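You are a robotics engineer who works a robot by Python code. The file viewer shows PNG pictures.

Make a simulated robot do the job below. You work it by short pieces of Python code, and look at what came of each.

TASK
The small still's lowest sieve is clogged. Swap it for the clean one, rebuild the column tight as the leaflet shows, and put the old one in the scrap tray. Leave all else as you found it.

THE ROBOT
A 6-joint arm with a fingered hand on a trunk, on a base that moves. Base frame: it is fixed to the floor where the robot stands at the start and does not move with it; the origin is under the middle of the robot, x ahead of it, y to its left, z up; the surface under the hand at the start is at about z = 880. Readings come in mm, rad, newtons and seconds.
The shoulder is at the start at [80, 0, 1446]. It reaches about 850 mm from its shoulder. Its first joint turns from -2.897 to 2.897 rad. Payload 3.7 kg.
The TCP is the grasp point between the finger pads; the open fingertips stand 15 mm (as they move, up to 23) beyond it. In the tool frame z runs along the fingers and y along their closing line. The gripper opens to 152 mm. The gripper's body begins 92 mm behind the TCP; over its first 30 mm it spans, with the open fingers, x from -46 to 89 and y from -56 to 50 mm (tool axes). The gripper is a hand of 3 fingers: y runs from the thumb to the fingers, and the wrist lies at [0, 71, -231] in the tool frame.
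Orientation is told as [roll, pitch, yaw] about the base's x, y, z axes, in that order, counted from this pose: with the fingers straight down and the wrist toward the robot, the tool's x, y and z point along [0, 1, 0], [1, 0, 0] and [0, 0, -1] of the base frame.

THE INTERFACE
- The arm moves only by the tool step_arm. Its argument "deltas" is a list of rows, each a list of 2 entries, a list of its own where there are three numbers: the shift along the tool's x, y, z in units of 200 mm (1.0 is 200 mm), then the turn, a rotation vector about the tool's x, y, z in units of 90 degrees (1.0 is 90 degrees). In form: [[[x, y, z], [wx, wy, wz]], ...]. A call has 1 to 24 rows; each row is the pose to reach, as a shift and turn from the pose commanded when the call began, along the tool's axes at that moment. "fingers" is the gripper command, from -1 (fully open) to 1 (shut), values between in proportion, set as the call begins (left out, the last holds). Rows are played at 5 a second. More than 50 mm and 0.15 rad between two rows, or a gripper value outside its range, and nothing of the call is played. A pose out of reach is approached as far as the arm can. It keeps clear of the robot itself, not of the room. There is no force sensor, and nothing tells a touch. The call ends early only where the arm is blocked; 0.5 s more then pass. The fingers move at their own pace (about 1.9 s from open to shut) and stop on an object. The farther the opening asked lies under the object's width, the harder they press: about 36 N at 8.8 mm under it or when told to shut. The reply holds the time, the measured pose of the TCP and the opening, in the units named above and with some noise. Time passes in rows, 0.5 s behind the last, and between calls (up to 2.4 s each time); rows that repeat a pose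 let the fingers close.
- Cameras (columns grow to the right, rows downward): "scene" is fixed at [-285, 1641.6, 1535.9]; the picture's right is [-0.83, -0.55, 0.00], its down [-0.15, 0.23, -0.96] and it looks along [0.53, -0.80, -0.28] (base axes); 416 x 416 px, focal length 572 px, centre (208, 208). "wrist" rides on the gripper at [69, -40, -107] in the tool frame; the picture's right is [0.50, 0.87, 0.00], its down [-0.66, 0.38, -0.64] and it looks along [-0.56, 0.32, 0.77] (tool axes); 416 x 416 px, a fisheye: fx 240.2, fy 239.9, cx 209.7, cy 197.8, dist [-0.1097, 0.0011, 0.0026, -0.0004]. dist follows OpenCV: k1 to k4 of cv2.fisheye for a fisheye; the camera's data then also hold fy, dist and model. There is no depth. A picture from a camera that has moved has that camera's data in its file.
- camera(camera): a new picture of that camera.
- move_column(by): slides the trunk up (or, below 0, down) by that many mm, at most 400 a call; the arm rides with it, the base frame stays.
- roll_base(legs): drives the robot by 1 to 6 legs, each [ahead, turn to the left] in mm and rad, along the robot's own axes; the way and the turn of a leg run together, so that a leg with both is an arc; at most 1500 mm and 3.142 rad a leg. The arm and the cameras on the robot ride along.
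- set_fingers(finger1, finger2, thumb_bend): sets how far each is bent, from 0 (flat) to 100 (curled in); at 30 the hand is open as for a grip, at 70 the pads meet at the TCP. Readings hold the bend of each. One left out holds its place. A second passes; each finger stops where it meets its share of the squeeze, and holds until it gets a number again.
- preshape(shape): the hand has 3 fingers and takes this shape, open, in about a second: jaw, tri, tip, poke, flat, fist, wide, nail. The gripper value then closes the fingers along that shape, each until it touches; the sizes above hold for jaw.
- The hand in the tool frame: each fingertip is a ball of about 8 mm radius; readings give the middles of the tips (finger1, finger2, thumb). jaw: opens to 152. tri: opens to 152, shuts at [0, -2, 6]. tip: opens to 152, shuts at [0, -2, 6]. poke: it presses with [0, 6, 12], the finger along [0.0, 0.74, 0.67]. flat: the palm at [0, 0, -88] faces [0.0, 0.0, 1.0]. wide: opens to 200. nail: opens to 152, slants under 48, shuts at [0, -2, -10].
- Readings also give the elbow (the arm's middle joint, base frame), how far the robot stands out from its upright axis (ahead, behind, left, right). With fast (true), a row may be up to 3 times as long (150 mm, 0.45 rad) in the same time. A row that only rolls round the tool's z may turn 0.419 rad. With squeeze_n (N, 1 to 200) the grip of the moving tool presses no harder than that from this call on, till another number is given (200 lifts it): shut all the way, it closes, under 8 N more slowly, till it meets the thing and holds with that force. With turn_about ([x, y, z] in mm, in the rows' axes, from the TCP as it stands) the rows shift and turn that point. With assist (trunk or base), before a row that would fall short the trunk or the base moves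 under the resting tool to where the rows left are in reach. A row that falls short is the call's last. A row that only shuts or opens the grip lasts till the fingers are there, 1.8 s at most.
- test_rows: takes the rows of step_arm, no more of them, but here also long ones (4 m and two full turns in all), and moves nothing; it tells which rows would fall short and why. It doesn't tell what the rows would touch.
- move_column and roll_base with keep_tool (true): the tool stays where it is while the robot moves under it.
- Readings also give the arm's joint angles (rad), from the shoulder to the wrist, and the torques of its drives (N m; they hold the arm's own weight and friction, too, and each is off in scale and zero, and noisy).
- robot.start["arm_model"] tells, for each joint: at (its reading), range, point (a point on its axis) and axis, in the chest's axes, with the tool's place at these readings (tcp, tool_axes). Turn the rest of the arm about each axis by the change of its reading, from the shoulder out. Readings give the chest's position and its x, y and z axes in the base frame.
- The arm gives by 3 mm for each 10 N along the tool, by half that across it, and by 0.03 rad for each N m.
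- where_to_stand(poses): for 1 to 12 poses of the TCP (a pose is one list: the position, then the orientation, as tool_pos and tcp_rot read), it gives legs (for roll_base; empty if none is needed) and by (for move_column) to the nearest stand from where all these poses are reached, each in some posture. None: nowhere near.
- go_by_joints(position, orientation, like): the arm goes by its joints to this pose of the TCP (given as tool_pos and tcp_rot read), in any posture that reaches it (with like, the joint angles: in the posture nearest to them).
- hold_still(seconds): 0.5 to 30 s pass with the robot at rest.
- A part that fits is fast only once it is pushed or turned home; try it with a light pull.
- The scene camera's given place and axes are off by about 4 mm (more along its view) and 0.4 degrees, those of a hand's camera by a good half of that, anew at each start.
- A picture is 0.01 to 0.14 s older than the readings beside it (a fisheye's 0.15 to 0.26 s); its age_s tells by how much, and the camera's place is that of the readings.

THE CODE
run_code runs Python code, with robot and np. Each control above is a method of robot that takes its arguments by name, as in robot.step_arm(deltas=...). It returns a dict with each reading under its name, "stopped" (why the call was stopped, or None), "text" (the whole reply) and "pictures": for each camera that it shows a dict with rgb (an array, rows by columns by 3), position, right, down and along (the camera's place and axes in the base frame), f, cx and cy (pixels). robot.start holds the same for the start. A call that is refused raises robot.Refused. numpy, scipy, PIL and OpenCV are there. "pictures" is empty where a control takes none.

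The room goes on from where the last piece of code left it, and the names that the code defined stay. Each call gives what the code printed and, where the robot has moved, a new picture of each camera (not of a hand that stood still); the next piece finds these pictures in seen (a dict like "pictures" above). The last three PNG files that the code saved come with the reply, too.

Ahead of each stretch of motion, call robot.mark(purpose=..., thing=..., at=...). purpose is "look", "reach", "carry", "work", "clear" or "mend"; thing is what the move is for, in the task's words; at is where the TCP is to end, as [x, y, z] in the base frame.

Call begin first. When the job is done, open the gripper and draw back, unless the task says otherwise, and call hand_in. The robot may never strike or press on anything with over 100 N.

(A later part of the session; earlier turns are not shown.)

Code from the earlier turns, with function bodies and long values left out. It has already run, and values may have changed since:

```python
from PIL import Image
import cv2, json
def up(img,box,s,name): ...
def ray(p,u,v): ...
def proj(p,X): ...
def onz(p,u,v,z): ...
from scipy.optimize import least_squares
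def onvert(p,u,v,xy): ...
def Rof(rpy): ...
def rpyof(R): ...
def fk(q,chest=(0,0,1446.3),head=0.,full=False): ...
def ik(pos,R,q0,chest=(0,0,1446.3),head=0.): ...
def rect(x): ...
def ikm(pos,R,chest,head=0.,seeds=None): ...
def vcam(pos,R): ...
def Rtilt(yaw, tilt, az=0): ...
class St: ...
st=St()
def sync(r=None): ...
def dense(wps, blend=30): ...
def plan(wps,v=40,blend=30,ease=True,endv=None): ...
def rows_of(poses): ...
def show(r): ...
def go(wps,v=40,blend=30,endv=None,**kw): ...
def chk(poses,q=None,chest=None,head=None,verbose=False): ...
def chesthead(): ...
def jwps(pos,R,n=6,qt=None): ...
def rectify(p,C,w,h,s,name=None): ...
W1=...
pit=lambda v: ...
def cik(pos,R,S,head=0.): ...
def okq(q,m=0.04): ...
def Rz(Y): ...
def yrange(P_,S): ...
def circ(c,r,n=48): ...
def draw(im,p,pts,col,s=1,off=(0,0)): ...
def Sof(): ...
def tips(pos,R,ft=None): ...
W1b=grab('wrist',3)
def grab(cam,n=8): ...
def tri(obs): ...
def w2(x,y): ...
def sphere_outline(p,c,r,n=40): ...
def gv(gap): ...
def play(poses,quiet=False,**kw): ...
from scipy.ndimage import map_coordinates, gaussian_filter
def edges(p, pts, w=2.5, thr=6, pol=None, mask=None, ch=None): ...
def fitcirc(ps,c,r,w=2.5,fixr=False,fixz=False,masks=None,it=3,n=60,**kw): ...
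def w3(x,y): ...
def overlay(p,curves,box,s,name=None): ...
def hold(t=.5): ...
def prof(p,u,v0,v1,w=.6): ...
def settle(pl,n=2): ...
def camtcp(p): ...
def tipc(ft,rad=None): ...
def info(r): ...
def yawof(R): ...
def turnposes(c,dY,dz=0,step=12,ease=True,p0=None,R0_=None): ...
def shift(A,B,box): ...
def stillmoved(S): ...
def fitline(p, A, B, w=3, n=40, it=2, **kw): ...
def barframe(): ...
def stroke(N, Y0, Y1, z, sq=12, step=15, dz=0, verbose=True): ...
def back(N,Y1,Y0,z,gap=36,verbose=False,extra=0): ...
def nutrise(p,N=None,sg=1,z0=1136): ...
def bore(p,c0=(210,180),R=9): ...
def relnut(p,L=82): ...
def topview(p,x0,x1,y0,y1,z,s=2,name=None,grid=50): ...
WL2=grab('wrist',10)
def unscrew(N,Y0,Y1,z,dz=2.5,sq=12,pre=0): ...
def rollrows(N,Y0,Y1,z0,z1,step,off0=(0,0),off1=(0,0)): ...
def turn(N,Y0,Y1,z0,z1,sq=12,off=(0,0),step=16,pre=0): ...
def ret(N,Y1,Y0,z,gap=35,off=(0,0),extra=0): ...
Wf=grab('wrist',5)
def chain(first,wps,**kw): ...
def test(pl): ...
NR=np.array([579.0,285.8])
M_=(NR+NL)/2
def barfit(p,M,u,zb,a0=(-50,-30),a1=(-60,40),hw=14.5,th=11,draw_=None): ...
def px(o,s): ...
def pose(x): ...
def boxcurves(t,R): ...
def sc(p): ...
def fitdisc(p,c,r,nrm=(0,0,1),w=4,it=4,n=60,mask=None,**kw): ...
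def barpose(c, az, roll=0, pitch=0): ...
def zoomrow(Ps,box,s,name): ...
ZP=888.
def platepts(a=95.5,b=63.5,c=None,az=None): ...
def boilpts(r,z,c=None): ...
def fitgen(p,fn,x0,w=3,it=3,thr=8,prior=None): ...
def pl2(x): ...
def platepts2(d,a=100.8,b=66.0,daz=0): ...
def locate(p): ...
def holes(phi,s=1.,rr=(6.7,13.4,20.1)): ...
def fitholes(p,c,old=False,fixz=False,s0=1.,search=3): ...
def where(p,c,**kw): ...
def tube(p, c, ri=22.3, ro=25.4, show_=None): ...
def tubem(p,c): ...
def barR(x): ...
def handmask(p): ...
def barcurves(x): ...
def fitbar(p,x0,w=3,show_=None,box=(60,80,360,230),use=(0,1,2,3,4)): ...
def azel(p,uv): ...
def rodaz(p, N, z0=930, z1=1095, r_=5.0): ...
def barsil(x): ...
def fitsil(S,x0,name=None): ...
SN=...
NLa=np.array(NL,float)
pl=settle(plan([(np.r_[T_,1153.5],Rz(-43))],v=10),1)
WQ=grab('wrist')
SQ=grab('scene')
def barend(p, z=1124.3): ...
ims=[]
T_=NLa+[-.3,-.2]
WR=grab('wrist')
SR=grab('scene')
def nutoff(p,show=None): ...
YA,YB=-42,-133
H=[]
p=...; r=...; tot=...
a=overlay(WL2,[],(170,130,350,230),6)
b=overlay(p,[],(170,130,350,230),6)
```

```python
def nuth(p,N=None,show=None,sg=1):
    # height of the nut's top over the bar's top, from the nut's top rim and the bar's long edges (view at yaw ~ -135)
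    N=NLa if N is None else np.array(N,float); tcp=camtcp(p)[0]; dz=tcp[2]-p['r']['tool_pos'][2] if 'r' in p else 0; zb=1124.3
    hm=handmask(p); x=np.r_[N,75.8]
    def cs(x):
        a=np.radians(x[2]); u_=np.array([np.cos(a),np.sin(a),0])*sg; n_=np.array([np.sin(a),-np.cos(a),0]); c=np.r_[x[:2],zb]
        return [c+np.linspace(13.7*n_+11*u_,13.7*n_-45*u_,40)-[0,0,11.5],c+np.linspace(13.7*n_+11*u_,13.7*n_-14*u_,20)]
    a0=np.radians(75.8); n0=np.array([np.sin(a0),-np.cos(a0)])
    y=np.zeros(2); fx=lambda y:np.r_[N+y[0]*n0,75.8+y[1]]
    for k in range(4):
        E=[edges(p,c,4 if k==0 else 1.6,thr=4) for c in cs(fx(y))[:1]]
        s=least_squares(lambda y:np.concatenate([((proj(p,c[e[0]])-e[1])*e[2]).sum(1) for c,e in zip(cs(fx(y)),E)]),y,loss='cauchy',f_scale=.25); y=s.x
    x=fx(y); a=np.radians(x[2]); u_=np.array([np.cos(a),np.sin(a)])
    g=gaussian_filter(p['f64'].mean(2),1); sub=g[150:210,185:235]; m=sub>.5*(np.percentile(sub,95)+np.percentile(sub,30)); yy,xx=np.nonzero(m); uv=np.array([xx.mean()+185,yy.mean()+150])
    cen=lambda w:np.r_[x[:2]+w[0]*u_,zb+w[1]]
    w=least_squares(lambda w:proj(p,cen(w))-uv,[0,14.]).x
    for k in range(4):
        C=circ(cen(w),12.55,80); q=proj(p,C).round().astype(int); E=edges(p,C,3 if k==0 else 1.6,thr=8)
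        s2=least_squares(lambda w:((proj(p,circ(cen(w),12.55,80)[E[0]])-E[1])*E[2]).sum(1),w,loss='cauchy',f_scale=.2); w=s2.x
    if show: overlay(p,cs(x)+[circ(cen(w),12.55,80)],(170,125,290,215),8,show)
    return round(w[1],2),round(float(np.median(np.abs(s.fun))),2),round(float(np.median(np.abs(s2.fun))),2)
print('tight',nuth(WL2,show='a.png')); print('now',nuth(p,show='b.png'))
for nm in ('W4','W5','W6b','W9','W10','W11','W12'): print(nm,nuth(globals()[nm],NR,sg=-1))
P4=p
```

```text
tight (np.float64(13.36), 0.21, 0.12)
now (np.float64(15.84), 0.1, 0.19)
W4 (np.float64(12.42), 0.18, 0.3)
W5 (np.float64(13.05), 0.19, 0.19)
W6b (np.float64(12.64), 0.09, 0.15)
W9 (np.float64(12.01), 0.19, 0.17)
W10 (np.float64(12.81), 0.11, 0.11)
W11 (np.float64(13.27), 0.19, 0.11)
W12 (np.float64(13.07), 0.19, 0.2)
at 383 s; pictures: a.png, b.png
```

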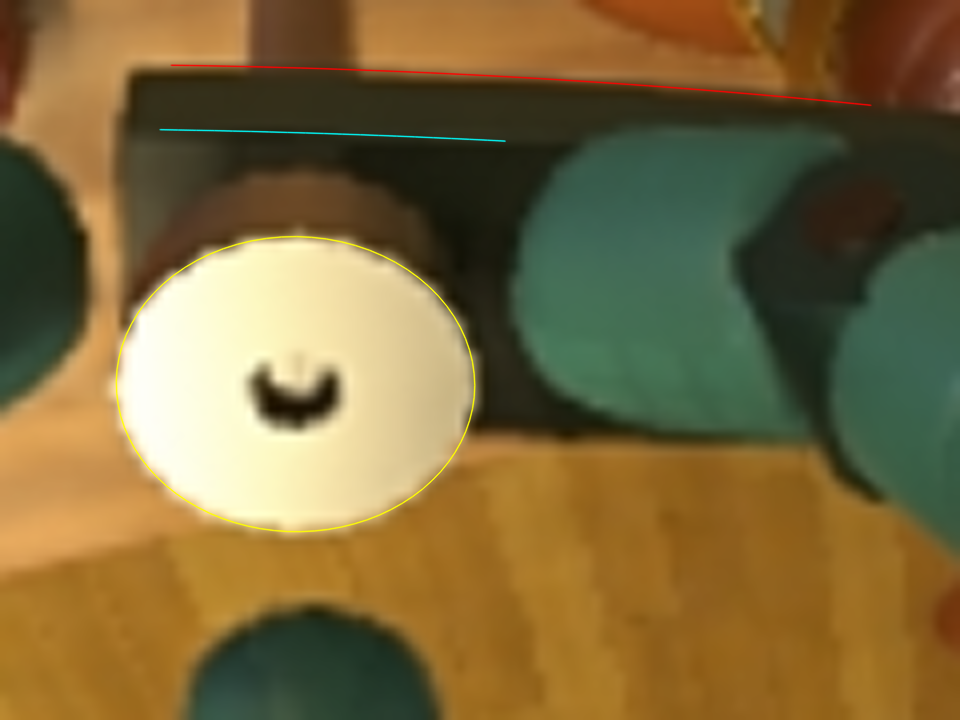

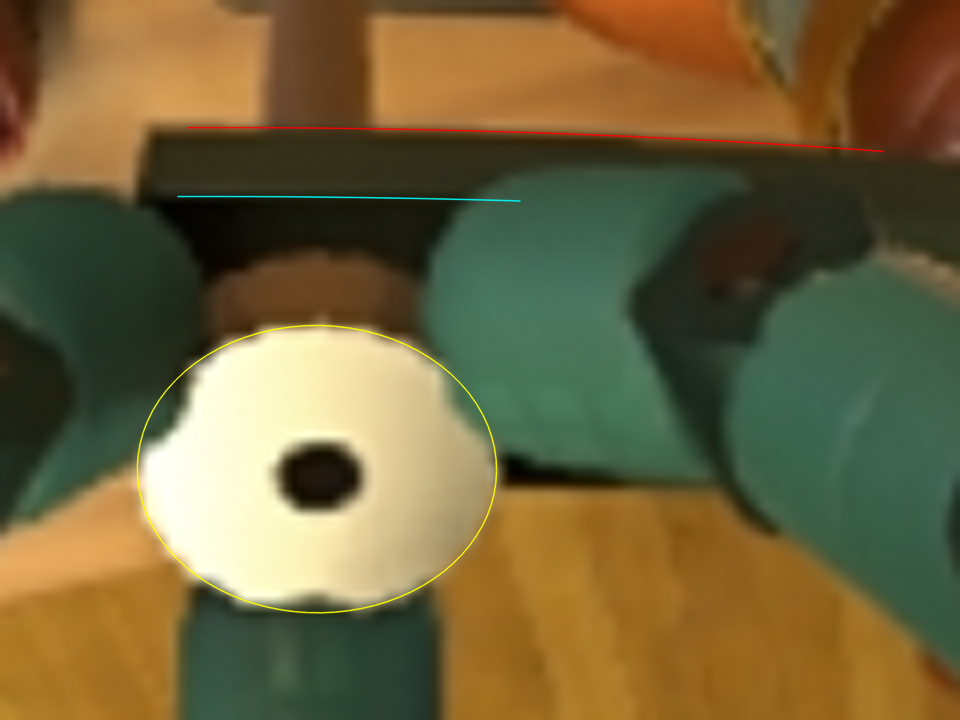

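```python
HS=[]
for k in range(9):
    z=1143.0-tot/360
    ret(NLa,YB,YA,z)
    r,e=turn(NLa,YA,YB,z,z-.9); tot+=91
    p=grab('wrist',4); HS.append((tot,p)); print('   ',tot,nuth(p))
    if r['stopped'] or abs(np.degrees(r['tcp_rot'][2])-YB)>1.0 or r['joint torques'][6]>.55: print('resistance'); break
nuth(p,show='a.png');
```

```text
t 388.1 z 1140.2 err [ 0.9  0.5 -0.9] yawerr -0.16 c [0.1 0.9] dia 19.7 tq [-0.71, 14.69, 0.22, 1.21, 0.29, 0.28, 0.27] q4 1.368
    454 (np.float64(16.24), 0.2, 0.1)
t 393.6 z 1139.6 err [ 1.2  1.2 -1.2] yawerr 0.02 c [-0.1  0.5] dia 19.7 tq [0.3, 15.41, -0.31, 1.42, 0.04, 0.71, 0.08] q4 1.368
    545 (np.float64(15.65), 0.18, 0.2)
t 398.8 z 1140.4 err [-0.1  1.  -0.2] yawerr -0.33 c [0.2 1.2] dia 20.0 tq [0.89, 14.88, 0.06, 2.13, -0.06, 0.63, 0.08] q4 1.37
    636 (np.float64(15.97), 0.19, 0.11)
t 404.6 z 1138.9 err [ 2.2  1.5 -1.4] yawerr -0.27 c [-0.4  0.4] dia 20.2 tq [-0.52, 15.63, 0.72, 1.62, 0.42, 0.69, 0.18] q4 1.365
    727 (np.float64(15.24), 0.2, 0.19)
t 410.2 z 1138.9 err [-0.3  0.5 -1.2] yawerr -0.16 c [0.9 0.3] dia 20.2 tq [-0.8, 14.9, 0.43, 1.71, 0.31, 0.65, 0.11] q4 1.363
    818 (np.float64(14.92), 0.15, 0.2)
t 415.9 z 1138.6 err [ 0.1  0.  -1.2] yawerr -0.04 c [0.2 0.3] dia 20.3 tq [-1.08, 15.42, 0.01, 1.11, 0.41, 0.97, 0.33] q4 1.367
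    909 (np.float64(14.15), 0.22, 0.23)
t 421.5 z 1138.5 err [ 0.8  0.7 -1.1] yawerr -0.1 c [ 0.1 -0.3] dia 19.8 tq [0.61, 15.17, 0.38, 2.37, 0.04, 1.1, -0.06] q4 1.36
    1000 (np.float64(14.06), 0.18, 0.18)
t 427.1 z 1138.3 err [ 1.3  0.4 -1. ] yawerr -0.21 c [-0.1  0.4] dia 20.3 tq [1.26, 14.61, -0.2, 1.83, -0.1, 0.25, 0.07] q4 1.37
    1091 (np.float64(14.41), 0.28, 0.19)
t 432.7 z 1137.9 err [-0.3 -0.4 -1.2] yawerr 0.02 c [ 0.1 -0.1] dia 20.7 tq [-0.8, 15.69, 0.32, 1.53, 0.38, 0.5, 0.17] q4 1.37
    1182 (np.float64(13.67), 0.2, 0.2)
at 433 s; pictures: scene, wrist, a.png
```

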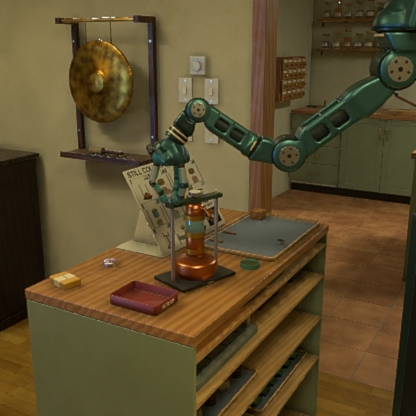

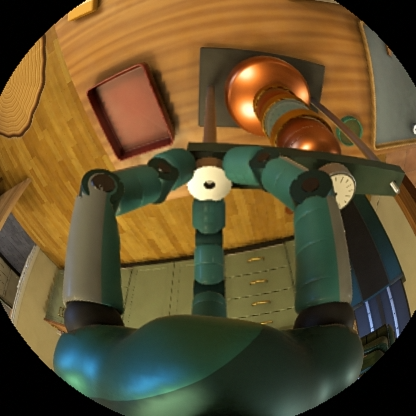

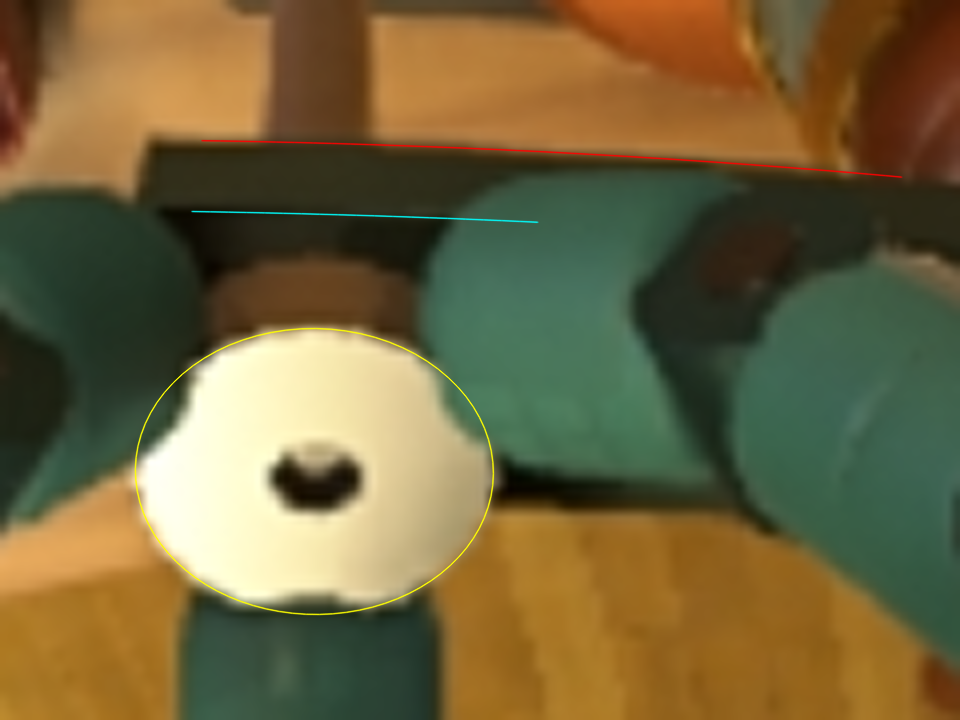

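```python
for k in range(5):
    z=1139.8
    ret(NLa,YB,YA,z)
    r,e=turn(NLa,YA,YB,z,z-.3,sq=20); tot+=91
    p=grab('wrist',4); HS.append((tot,p)); print('   ',tot,nuth(p))
    if r['stopped'] or abs(np.degrees(r['tcp_rot'][2])-YB)>.6 or r['joint torques'][6]>.55: print('resistance'); break
nuth(p,show='a.png');
Image.fromarray(np.hstack([overlay(q,[],(int(round(c[0]))-10,int(round(c[1]))-10,int(round(c[0]))+10,int(round(c[1]))+10),10) for q,c in [(h[1],(209,184)) for h in HS[-5:]]+[(WL2,(207,173))]])).save('b.png')
```

```text
t 438.7 z 1137.5 err [ 0.8  1.1 -2. ] yawerr 0.25 c [-0.3  0.5] dia 19.8 tq [-0.52, 16.94, 0.45, 2.64, 0.5, 0.7, 0.34] q4 1.368
    1273 (np.float64(13.19), 0.18, 0.32)
t 445.3 z 1138.1 err [ 1.4  1.7 -1.4] yawerr 0.02 c [-0.2  0.7] dia 19.8 tq [0.95, 16.15, -0.2, 2.87, 0.17, 0.13, 0.1] q4 1.367
    1364 (np.float64(12.89), 0.19, 0.1)
t 451.6 z 1138.5 err [ 1.1 -0.1 -1. ] yawerr 0.02 c [-0.8  0.3] dia 18.8 tq [0.48, 15.52, -0.09, 1.27, 0.09, 0.18, 0.13] q4 1.37
    1455 (np.float64(12.36), 0.2, 0.11)
t 456.8 z 1137.9 err [ 0.4  0.5 -1.6] yawerr 0.53 c [-0.1  0.2] dia 19.9 tq [-1.03, 17.56, 0.42, 2.51, 0.46, 1.36, 0.41] q4 1.374
    1546 (np.float64(12.57), 0.24, 0.15)
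t 462.3 z 1138.2 err [ 1.8  1.9 -1.3] yawerr 0.25 c [-0.2  1. ] dia 19.2 tq [0.54, 15.44, 0.37, 1.16, 0.55, 0.78, 0.45] q4 1.365
    1637 (np.float64(12.02), 0.19, 0.12)
at 462 s; pictures: scene, wrist, a.png, b.png
```

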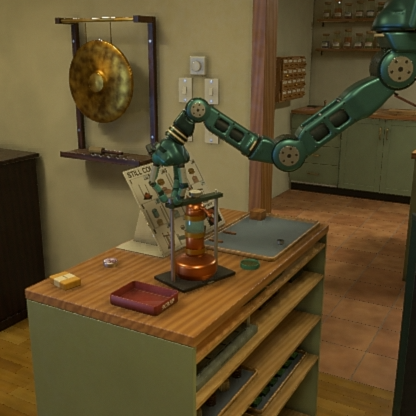

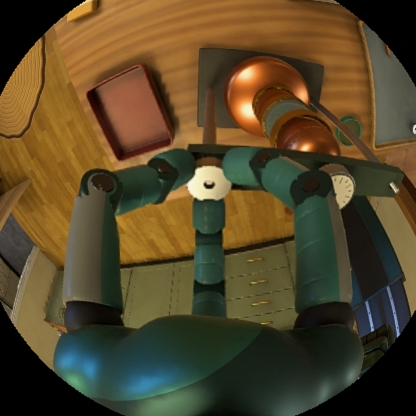

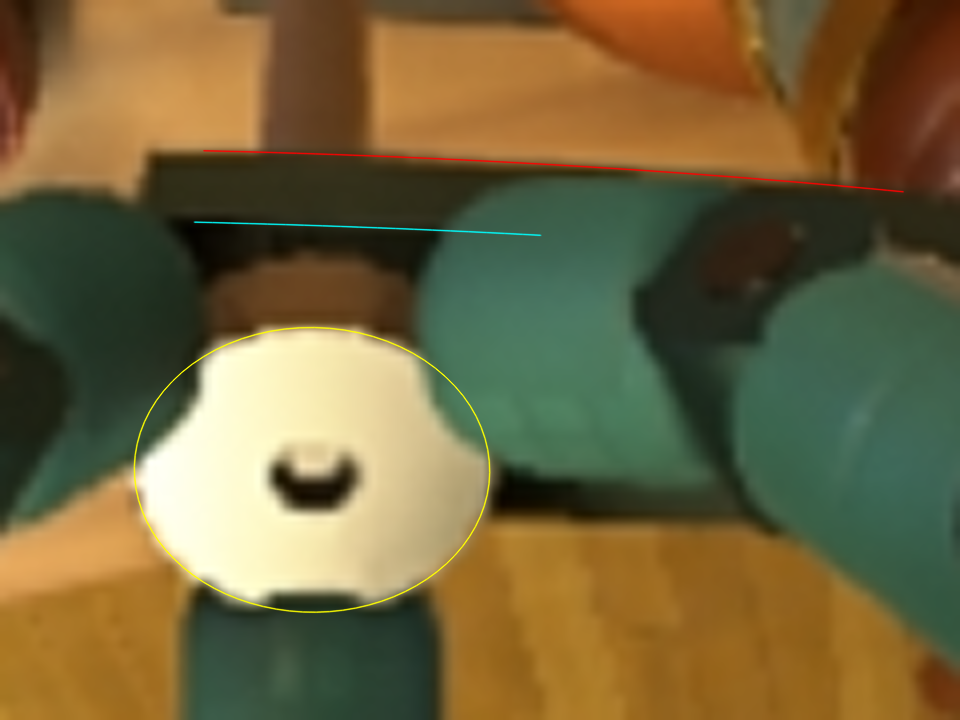

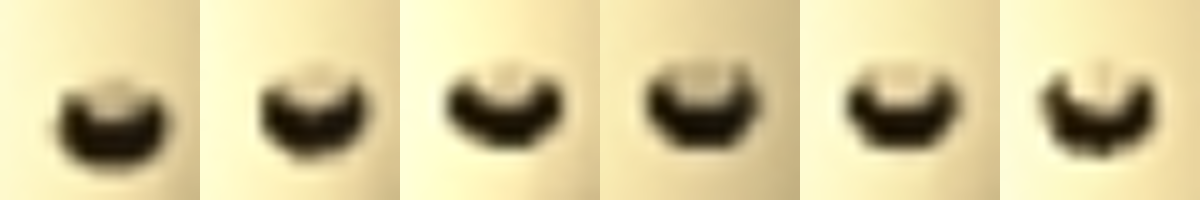

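```python
r_=robot.camera(camera='wrist'); print([k for k in r_])
for i in range(3): r_=robot.camera(camera='wrist'); print(r_.get('joint torques'),r_.get('tcp_rot'),r_.get('t'))
Image.fromarray(cv2.resize(W1['rgb'],None,fx=3.2,fy=3.2,interpolation=cv2.INTER_CUBIC)).save('a.png')
Image.fromarray(cv2.resize(W1b['rgb'],None,fx=3.2,fy=3.2,interpolation=cv2.INTER_CUBIC)).save('b.png')
```

```text
['stopped', 'text', 'taken', 'pictures']
None None None
None None None
None None None
at 462 s; pictures: a.png, b.png
```

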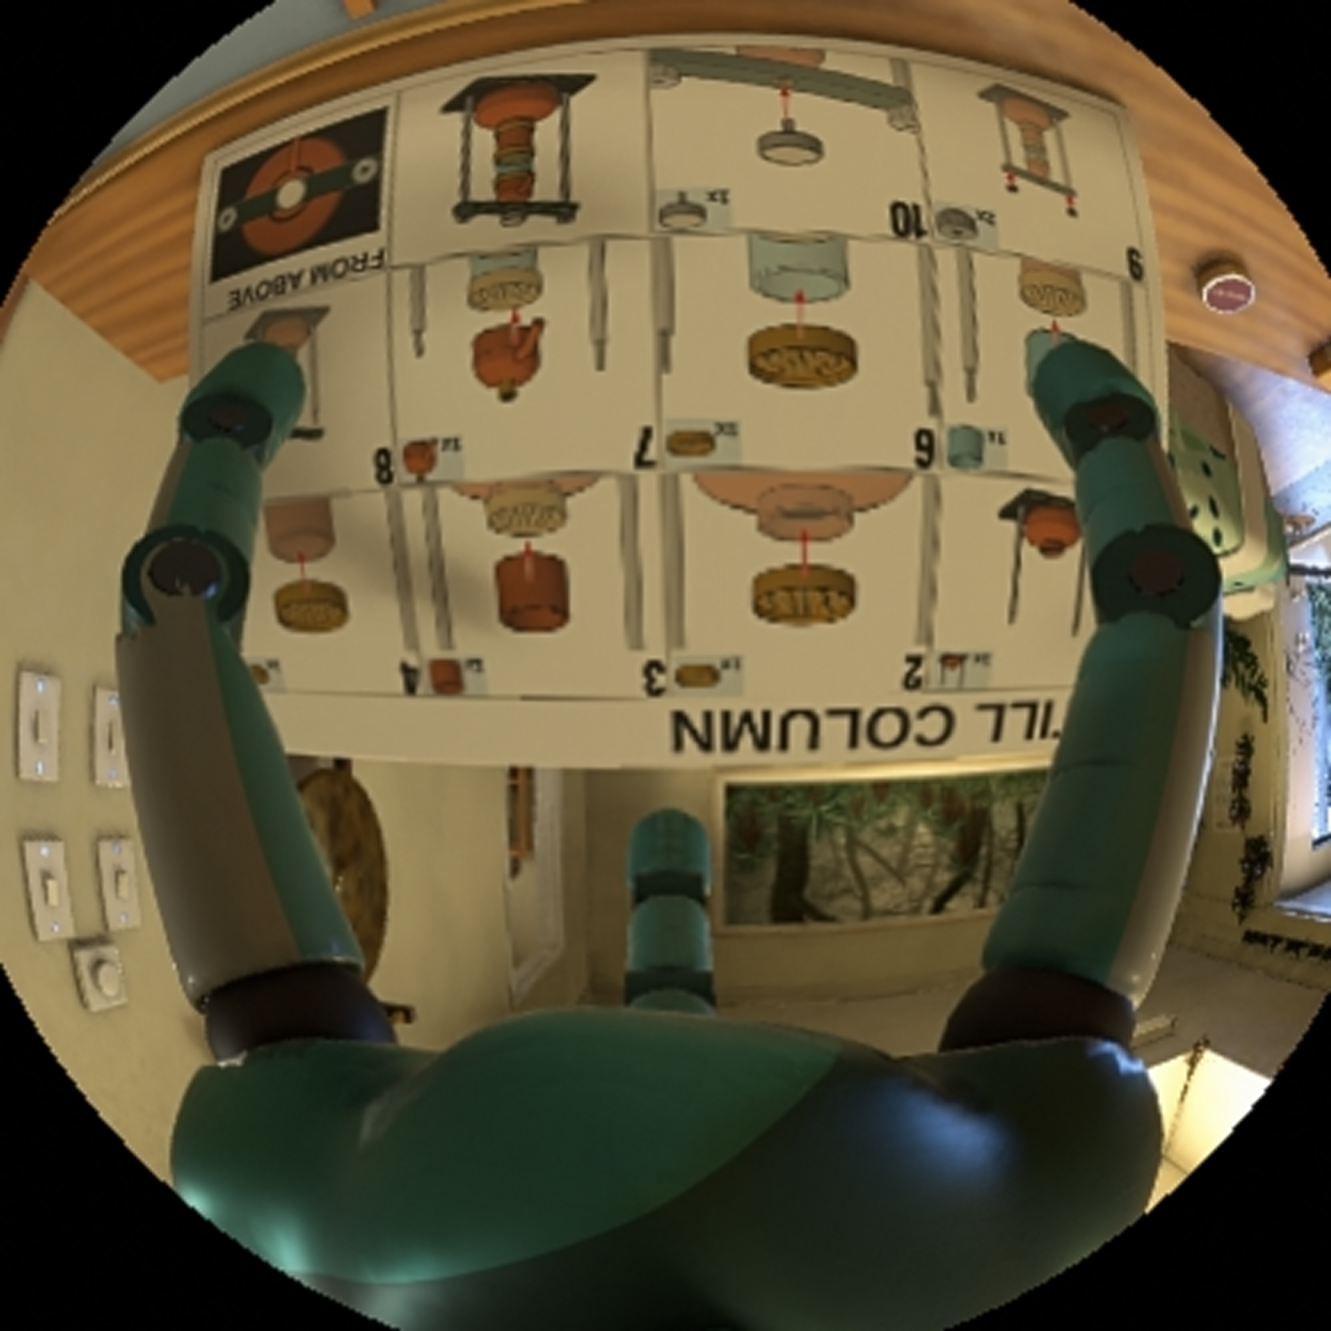

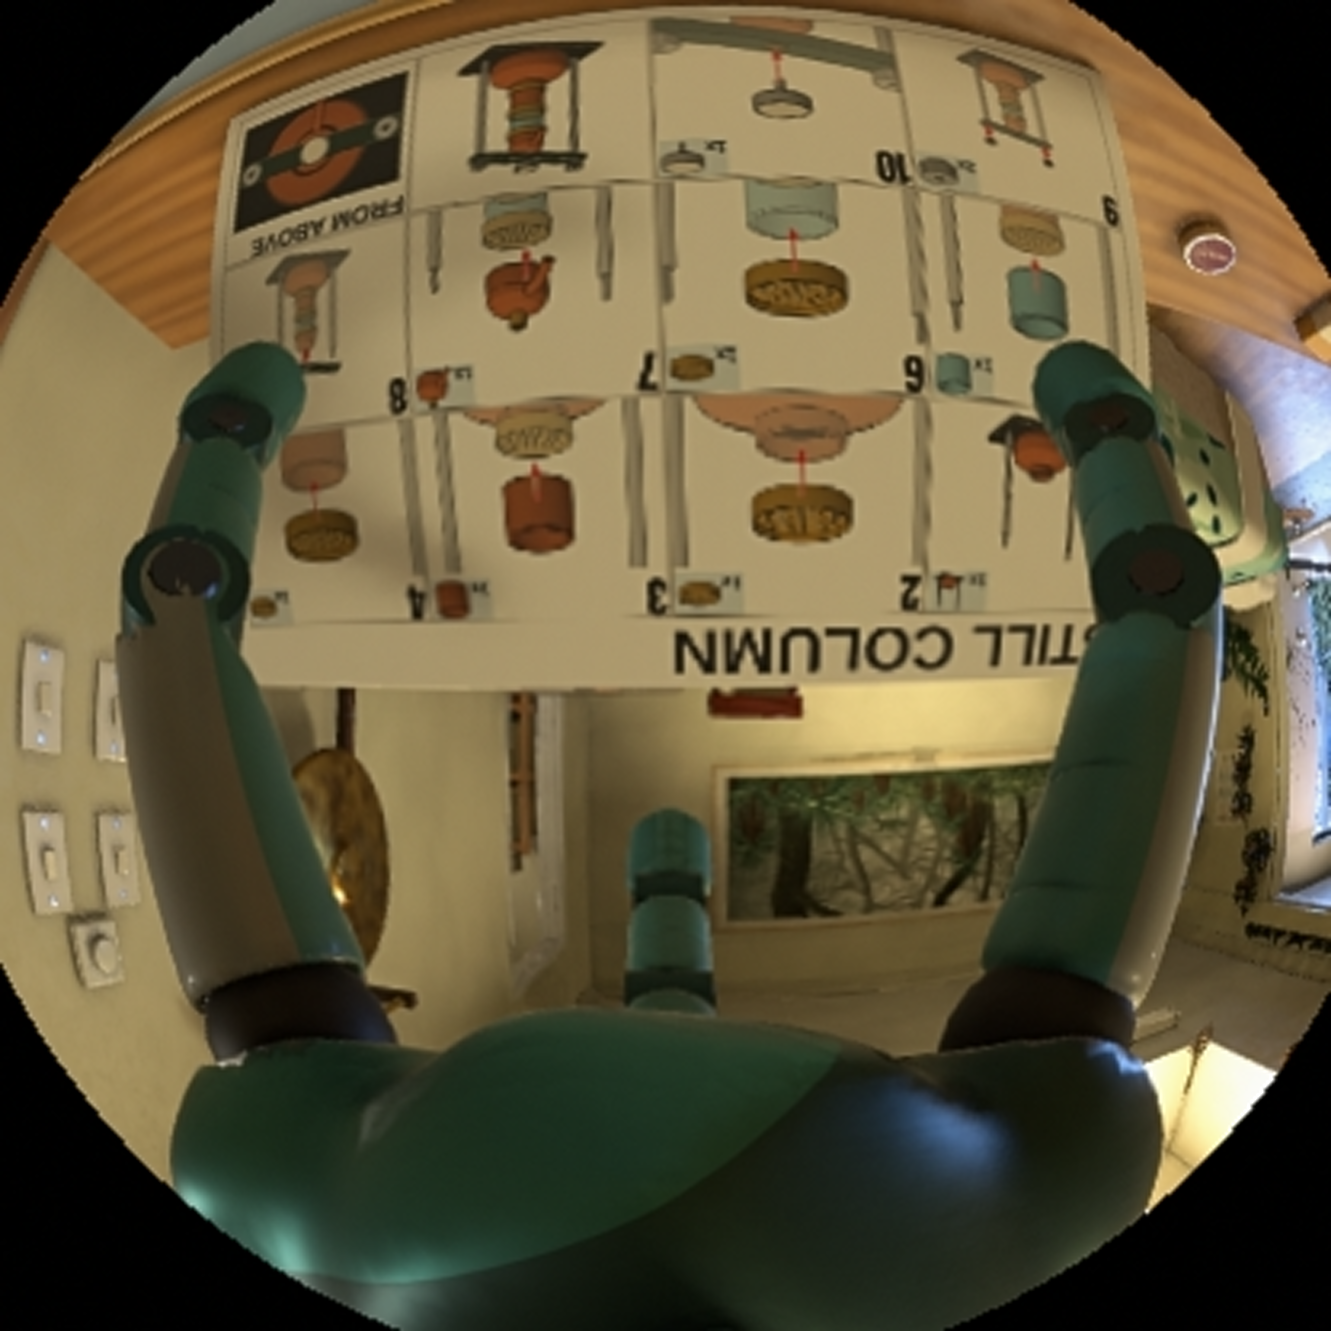

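```python
z=1140.3
ret(NLa,YB,YA,z)
r,e=turn(NLa,YA,YB,z,z,sq=34,step=13); tot+=91
p=grab('wrist',8); HS.append((tot,p)); print('   ',tot,nuth(p,show='a.png')); print(r['stopped'])
S_now=grab('scene'); stillmoved(S_now); print(fitsil(S_now,(599.1,365.2,1124.5,75.8,0,0)))
Image.fromarray(np.hstack([overlay(q,[],(int(round(c[0]))-10,int(round(c[1]))-10,int(round(c[0]))+10,int(round(c[1]))+10),10) for q,c in [(h[1],(209,184)) for h in HS[-5:]]+[(WL2,(207,173))]])).save('b.png')
```

```text
t 469.3 z 1138.8 err [-0.2 -0.6 -1.5] yawerr 0.02 c [1.3 1.3] dia -5.5 tq [0.16, 15.11, 0.31, 1.24, -0.08, 0.69, 0.02] q4 1.374
    1728 (np.float64(1.7), 0.12, 0.19)
None
still shift px: baseL [-3.9 -2.6] baseR [-2.37  0.32] baseF [-5.46 -2.43]
(array([ 600.19,  365.92, 1125.26,   76.15,    0.8 ,    0.  ]), np.float64(0.19), [20, 9, 14, 3, 8, 7, 5, 5])
at 469 s; pictures: scene, wrist, a.png, b.png
```

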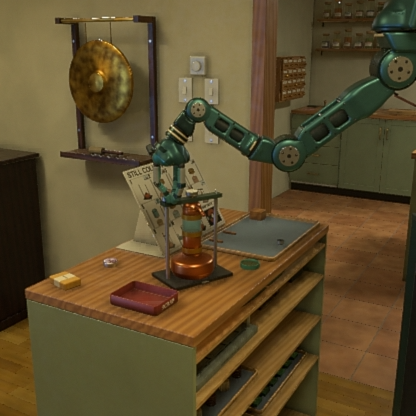

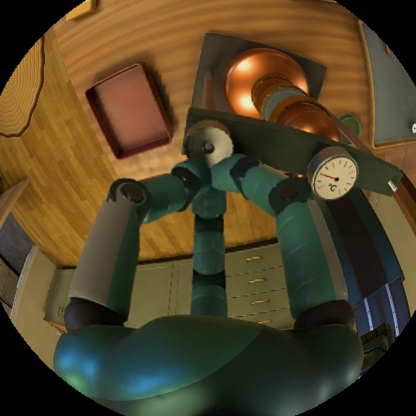

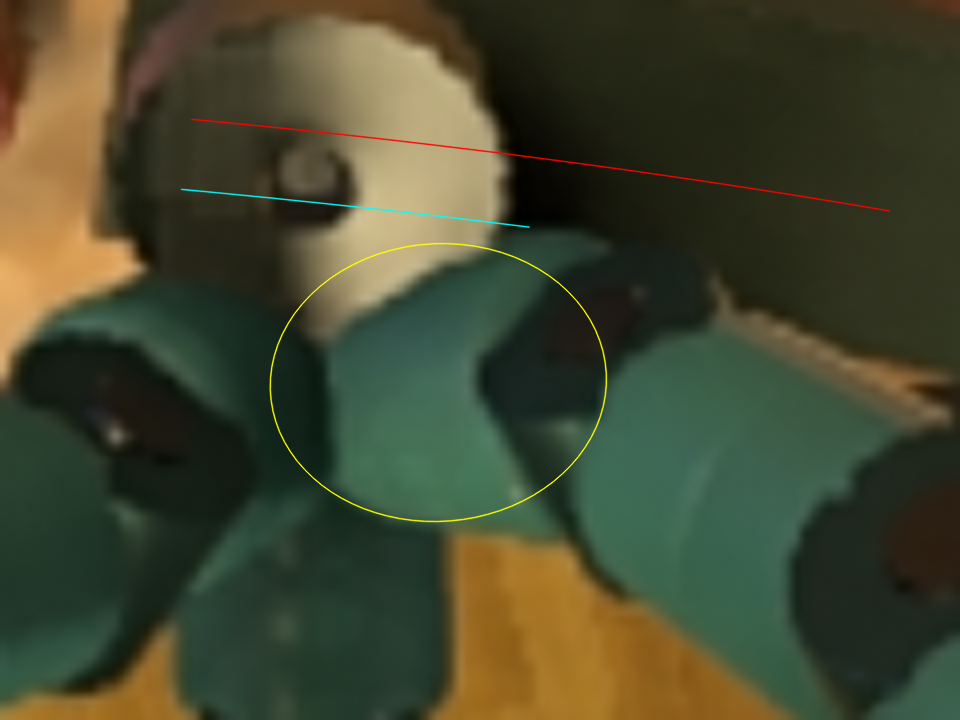

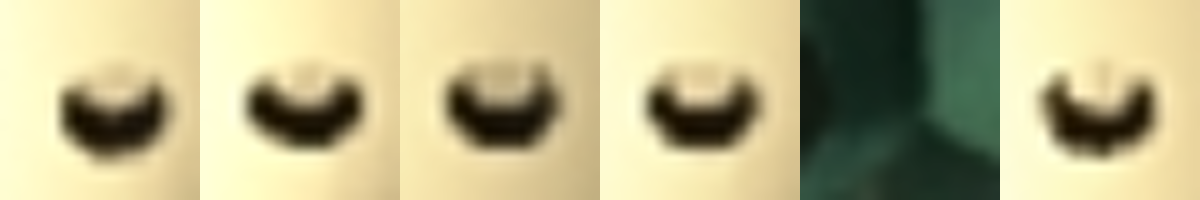

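```python
WX=p; SX=S_now
a=overlay(SN,[],(140,160,250,300),6); b=overlay(SX,[],(140,160,250,300),6); Image.fromarray(np.hstack([a,b])).save('a.png')
overlay(WX,[],(160,10,416,230),5,'b.png')
print(st.r['fingertips'],st.r['bend'],st.r['finger_gap'])
```

```text
[[5.4, 4.6, 5.9], [-3.5, 3.3, 6.0], [0.6, -3.9, 5.8]] [70.0, 71.0, 70.0] 0.0
at 469 s; pictures: a.png, b.png
```

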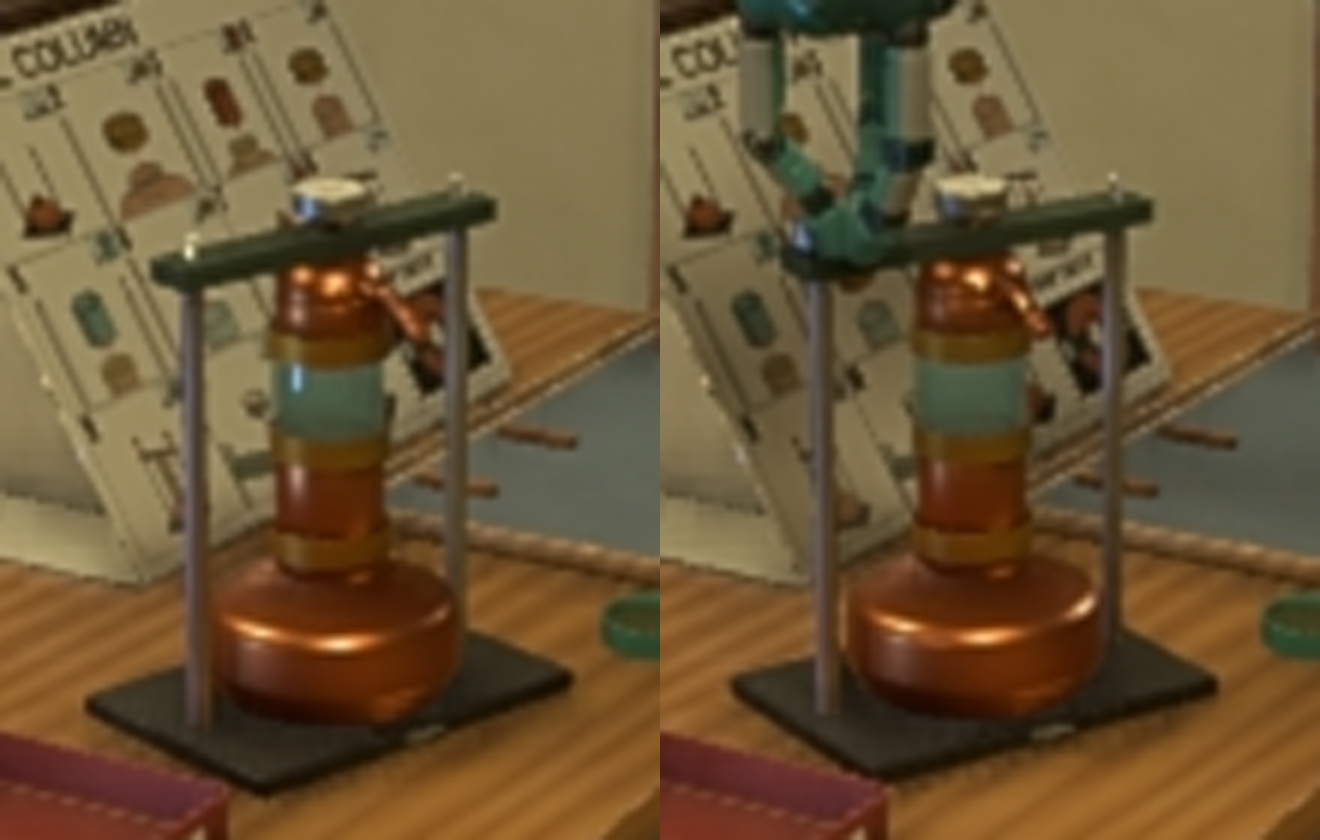

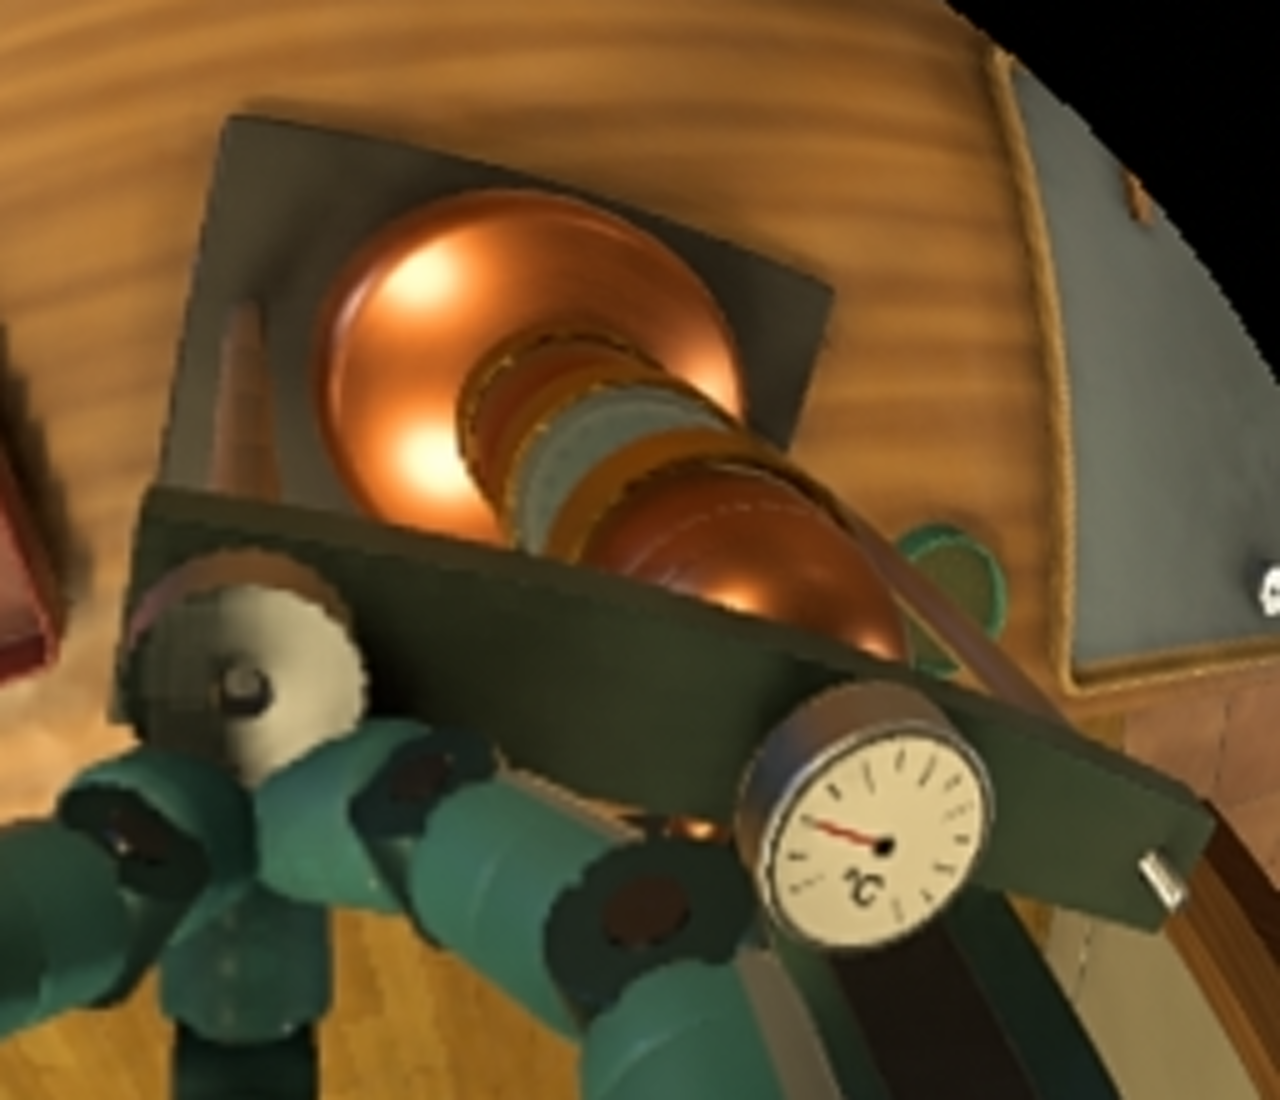

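```python
def locate2(p,x0):
    x=np.array(x0,float); fn=lambda x:platepts2(x[:3],daz=x[3])
    for k in range(4):
        C=fn(x); E=[]
        for c in C:
            e1=edges(p,c,3.5 if k==0 else 1.8,thr=5,ch=(1,0,-.7)); e2=edges(p,c,3.5 if k==0 else 1.8,thr=5,ch=(-1,0,.7))
            E.append(e1 if e1[3].sum()>e2[3].sum() else e2)
        s=least_squares(lambda y:np.r_[np.concatenate([((proj(p,c[e[0]])-e[1])*e[2]).sum(1) for c,e in zip(fn(y),E)]),y[2]*.5],x,loss='cauchy',f_scale=.25); x=s.x
    return x,round(float(np.median(np.abs(s.fun))),2),len(s.fun)
A=onz(WX,160+232/5-.5,10+116/5-.5,ZP-8); B=onz(WX,160+835/5-.5,10+290/5-.5,ZP-8); az=np.degrees(np.arctan2(*(A-B)[[1,0]])); print(A,B,az)
c=(A+B)[:2]/2-66*np.array([np.sin(np.radians(az)),-np.cos(np.radians(az))]); print(c)
lx=locate2(WX,np.r_[c-M_,0,az-75.72]); print('now',lx); print('before',[locate(h[1])[0].round(2) for h in HS[-5:-1]],locate(WL2))
nut=onz(WX,160+243/5-.5,10+688/5-.5,1137); dial=onz(WX,160+884/5-.5,10+847/5-.5,1142.5); stud=onz(WX,160+1153/5-.5,10+860/5-.5,1124.3)
print('nut',nut.round(1),'dial',dial.round(1),'stud',stud.round(1),camtcp(WX)[0].round(1))
q=HS[-2][1]; print('before: nut',onz(q,*bore(q,(209,184)),1137).round(1),camtcp(q)[0].round(1))
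overlay(WX,platepts2(lx[0][:3],daz=lx[0][3]),(160,10,416,230),5,'b.png')
x0=(*(M_+lx[0][:2]-[1,1]),1124.3,75+lx[0][3],0,0); print(fitsil(SX,x0,'a.png'))
```

```text
[708.91 430.06 880.  ] [630.67  243.764 880.   ] 67.21893196138407
[608.939 362.468]
now (array([11.951, -1.094, -2.912, -8.617]), 0.11, 101)
before [array([ 0.42,  0.86, -1.33,  0.12]), array([ 0.32,  0.06, -0.34,  0.04]), array([-3.22,  2.68, -1.59, -3.43]), array([-1.19,  2.52, -1.32, -0.25])] (array([-0.706,  0.749, -1.086, -0.123]), 0.1, 101)
nut [ 641.2  439.7 1137. ] dial [ 610.7  369.1 1142.5] stud [ 582.1  297.1 1124.3] [ 618.5  443.9 1137. ]
before: nut [ 618.   446.8 1137. ] [ 619.5  445.7 1137.7]
(array([ 610.89,  363.66, 1124.16,   67.21,   -0.19,    0.  ]), np.float64(0.12), [20, 19, 13, 8, 8, 8, 5, 5])
at 469 s; pictures: b.png, a.png
```

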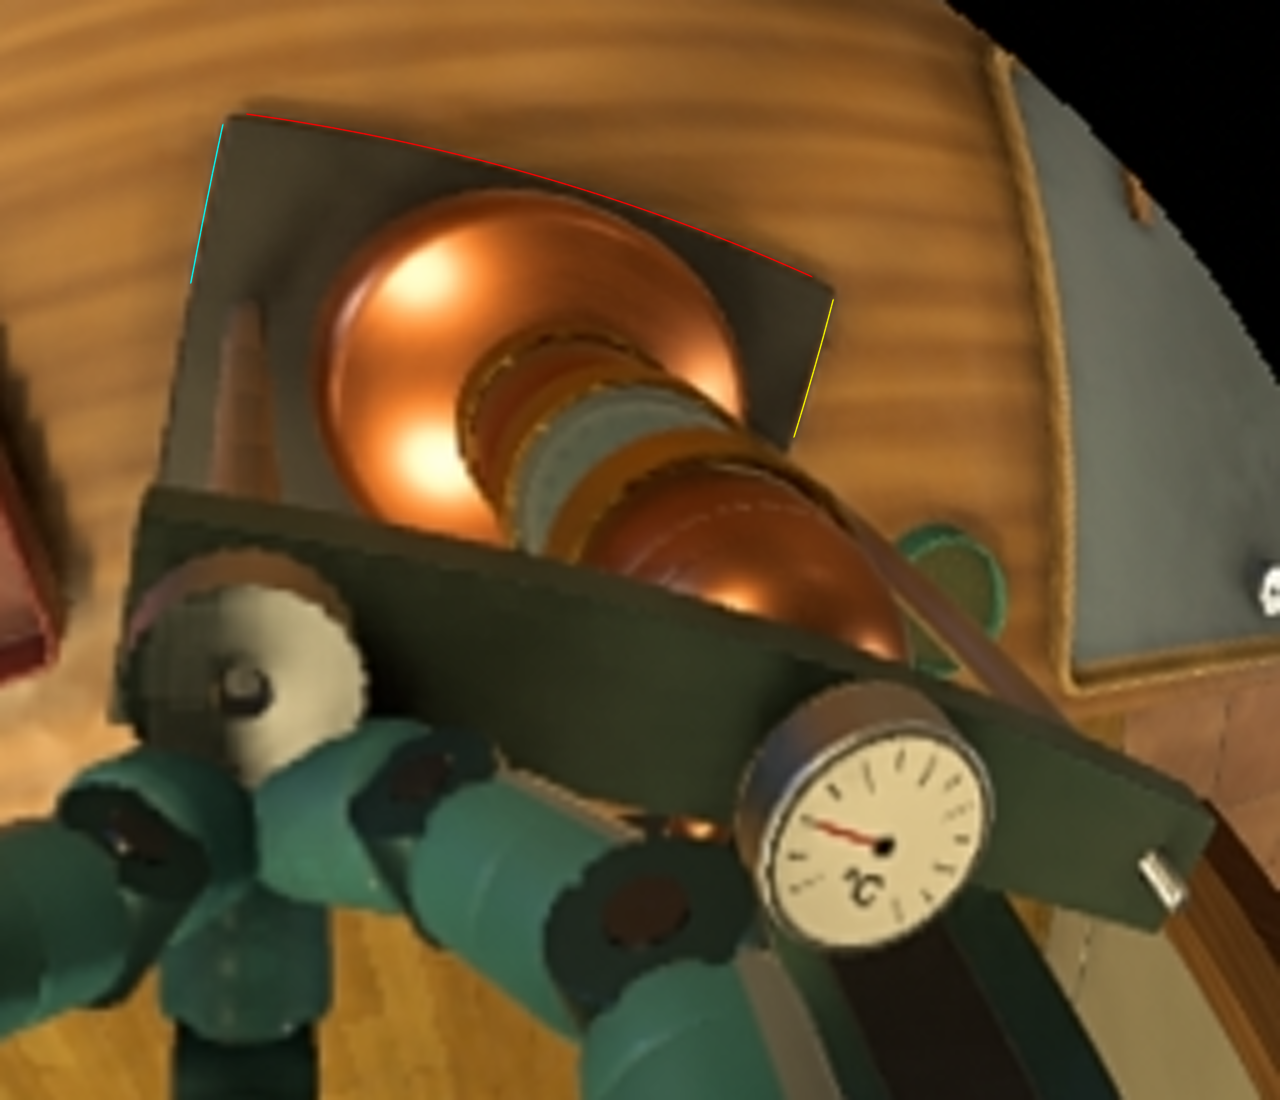

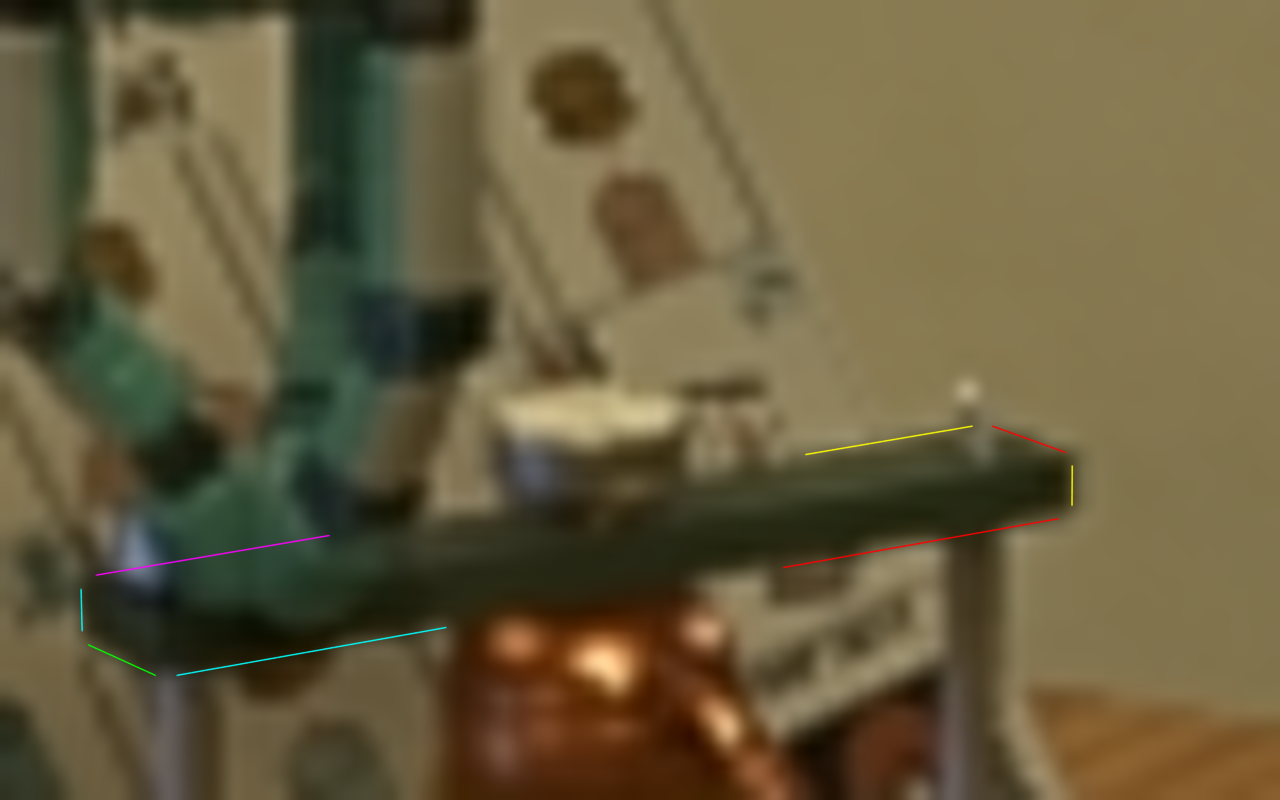

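```python
def polar(p,uv0,z=None,az0=0):
    z=1137. if z is None else z
    c=onz(p,*uv0,z); x,e,k=fitcirc([p],c,12.55,fixz=True,thr=6,w=2.5); 
    th=np.radians(np.arange(0,360,.5)+az0); rr=np.arange(9,16,.1)
    X=np.stack([x[0]+np.outer(rr,np.cos(th)),x[1]+np.outer(rr,np.sin(th)),np.full((len(rr),len(th)),z)],-1); q=proj(p,X.reshape(-1,3))
    im=np.stack([map_coordinates(p['f64'][...,c],[q[:,1],q[:,0]],order=3) for c in range(3)],-1).reshape(len(rr),len(th),3)
    return im,x
rows=[]
for t,q in HS[-7:-1]:
    im,x=polar(q,bore(q,(209,184))); rows.append(im); print(t,x.round(2))
im,x=polar(WX,(208.1,147.1),az0=-8.6); rows.append(im); print(x)
im,x=polar(WL2,(206.6,173)); rows.append(im); print(x)
im=np.clip(np.vstack(rows),0,255).astype(np.uint8); Image.fromarray(cv2.resize(im,None,fx=2,fy=2,interpolation=cv2.INTER_CUBIC)).save('a.png')
Image.fromarray(np.vstack([np.hstack([overlay(q,[],(183,158,237,212),7) for t,q in HS[-7:-4]]),np.hstack([overlay(q,[],(183,158,237,212),7) for t,q in HS[-4:-1]])])).save('b.png')
```

```text
1182 [ 619.52  446.23 1137.     12.63]
1273 [ 619.56  445.94 1137.     12.39]
1364 [ 619.23  446.07 1137.     12.58]
1455 [ 619.33  444.67 1137.     12.51]
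1546 [ 618.34  445.18 1137.     12.54]
1637 [ 618.73  446.76 1137.     12.45]
[ 640.598  439.763 1137.      12.195]
[ 617.883  445.587 1137.      12.606]
at 469 s; pictures: a.png, b.png
```

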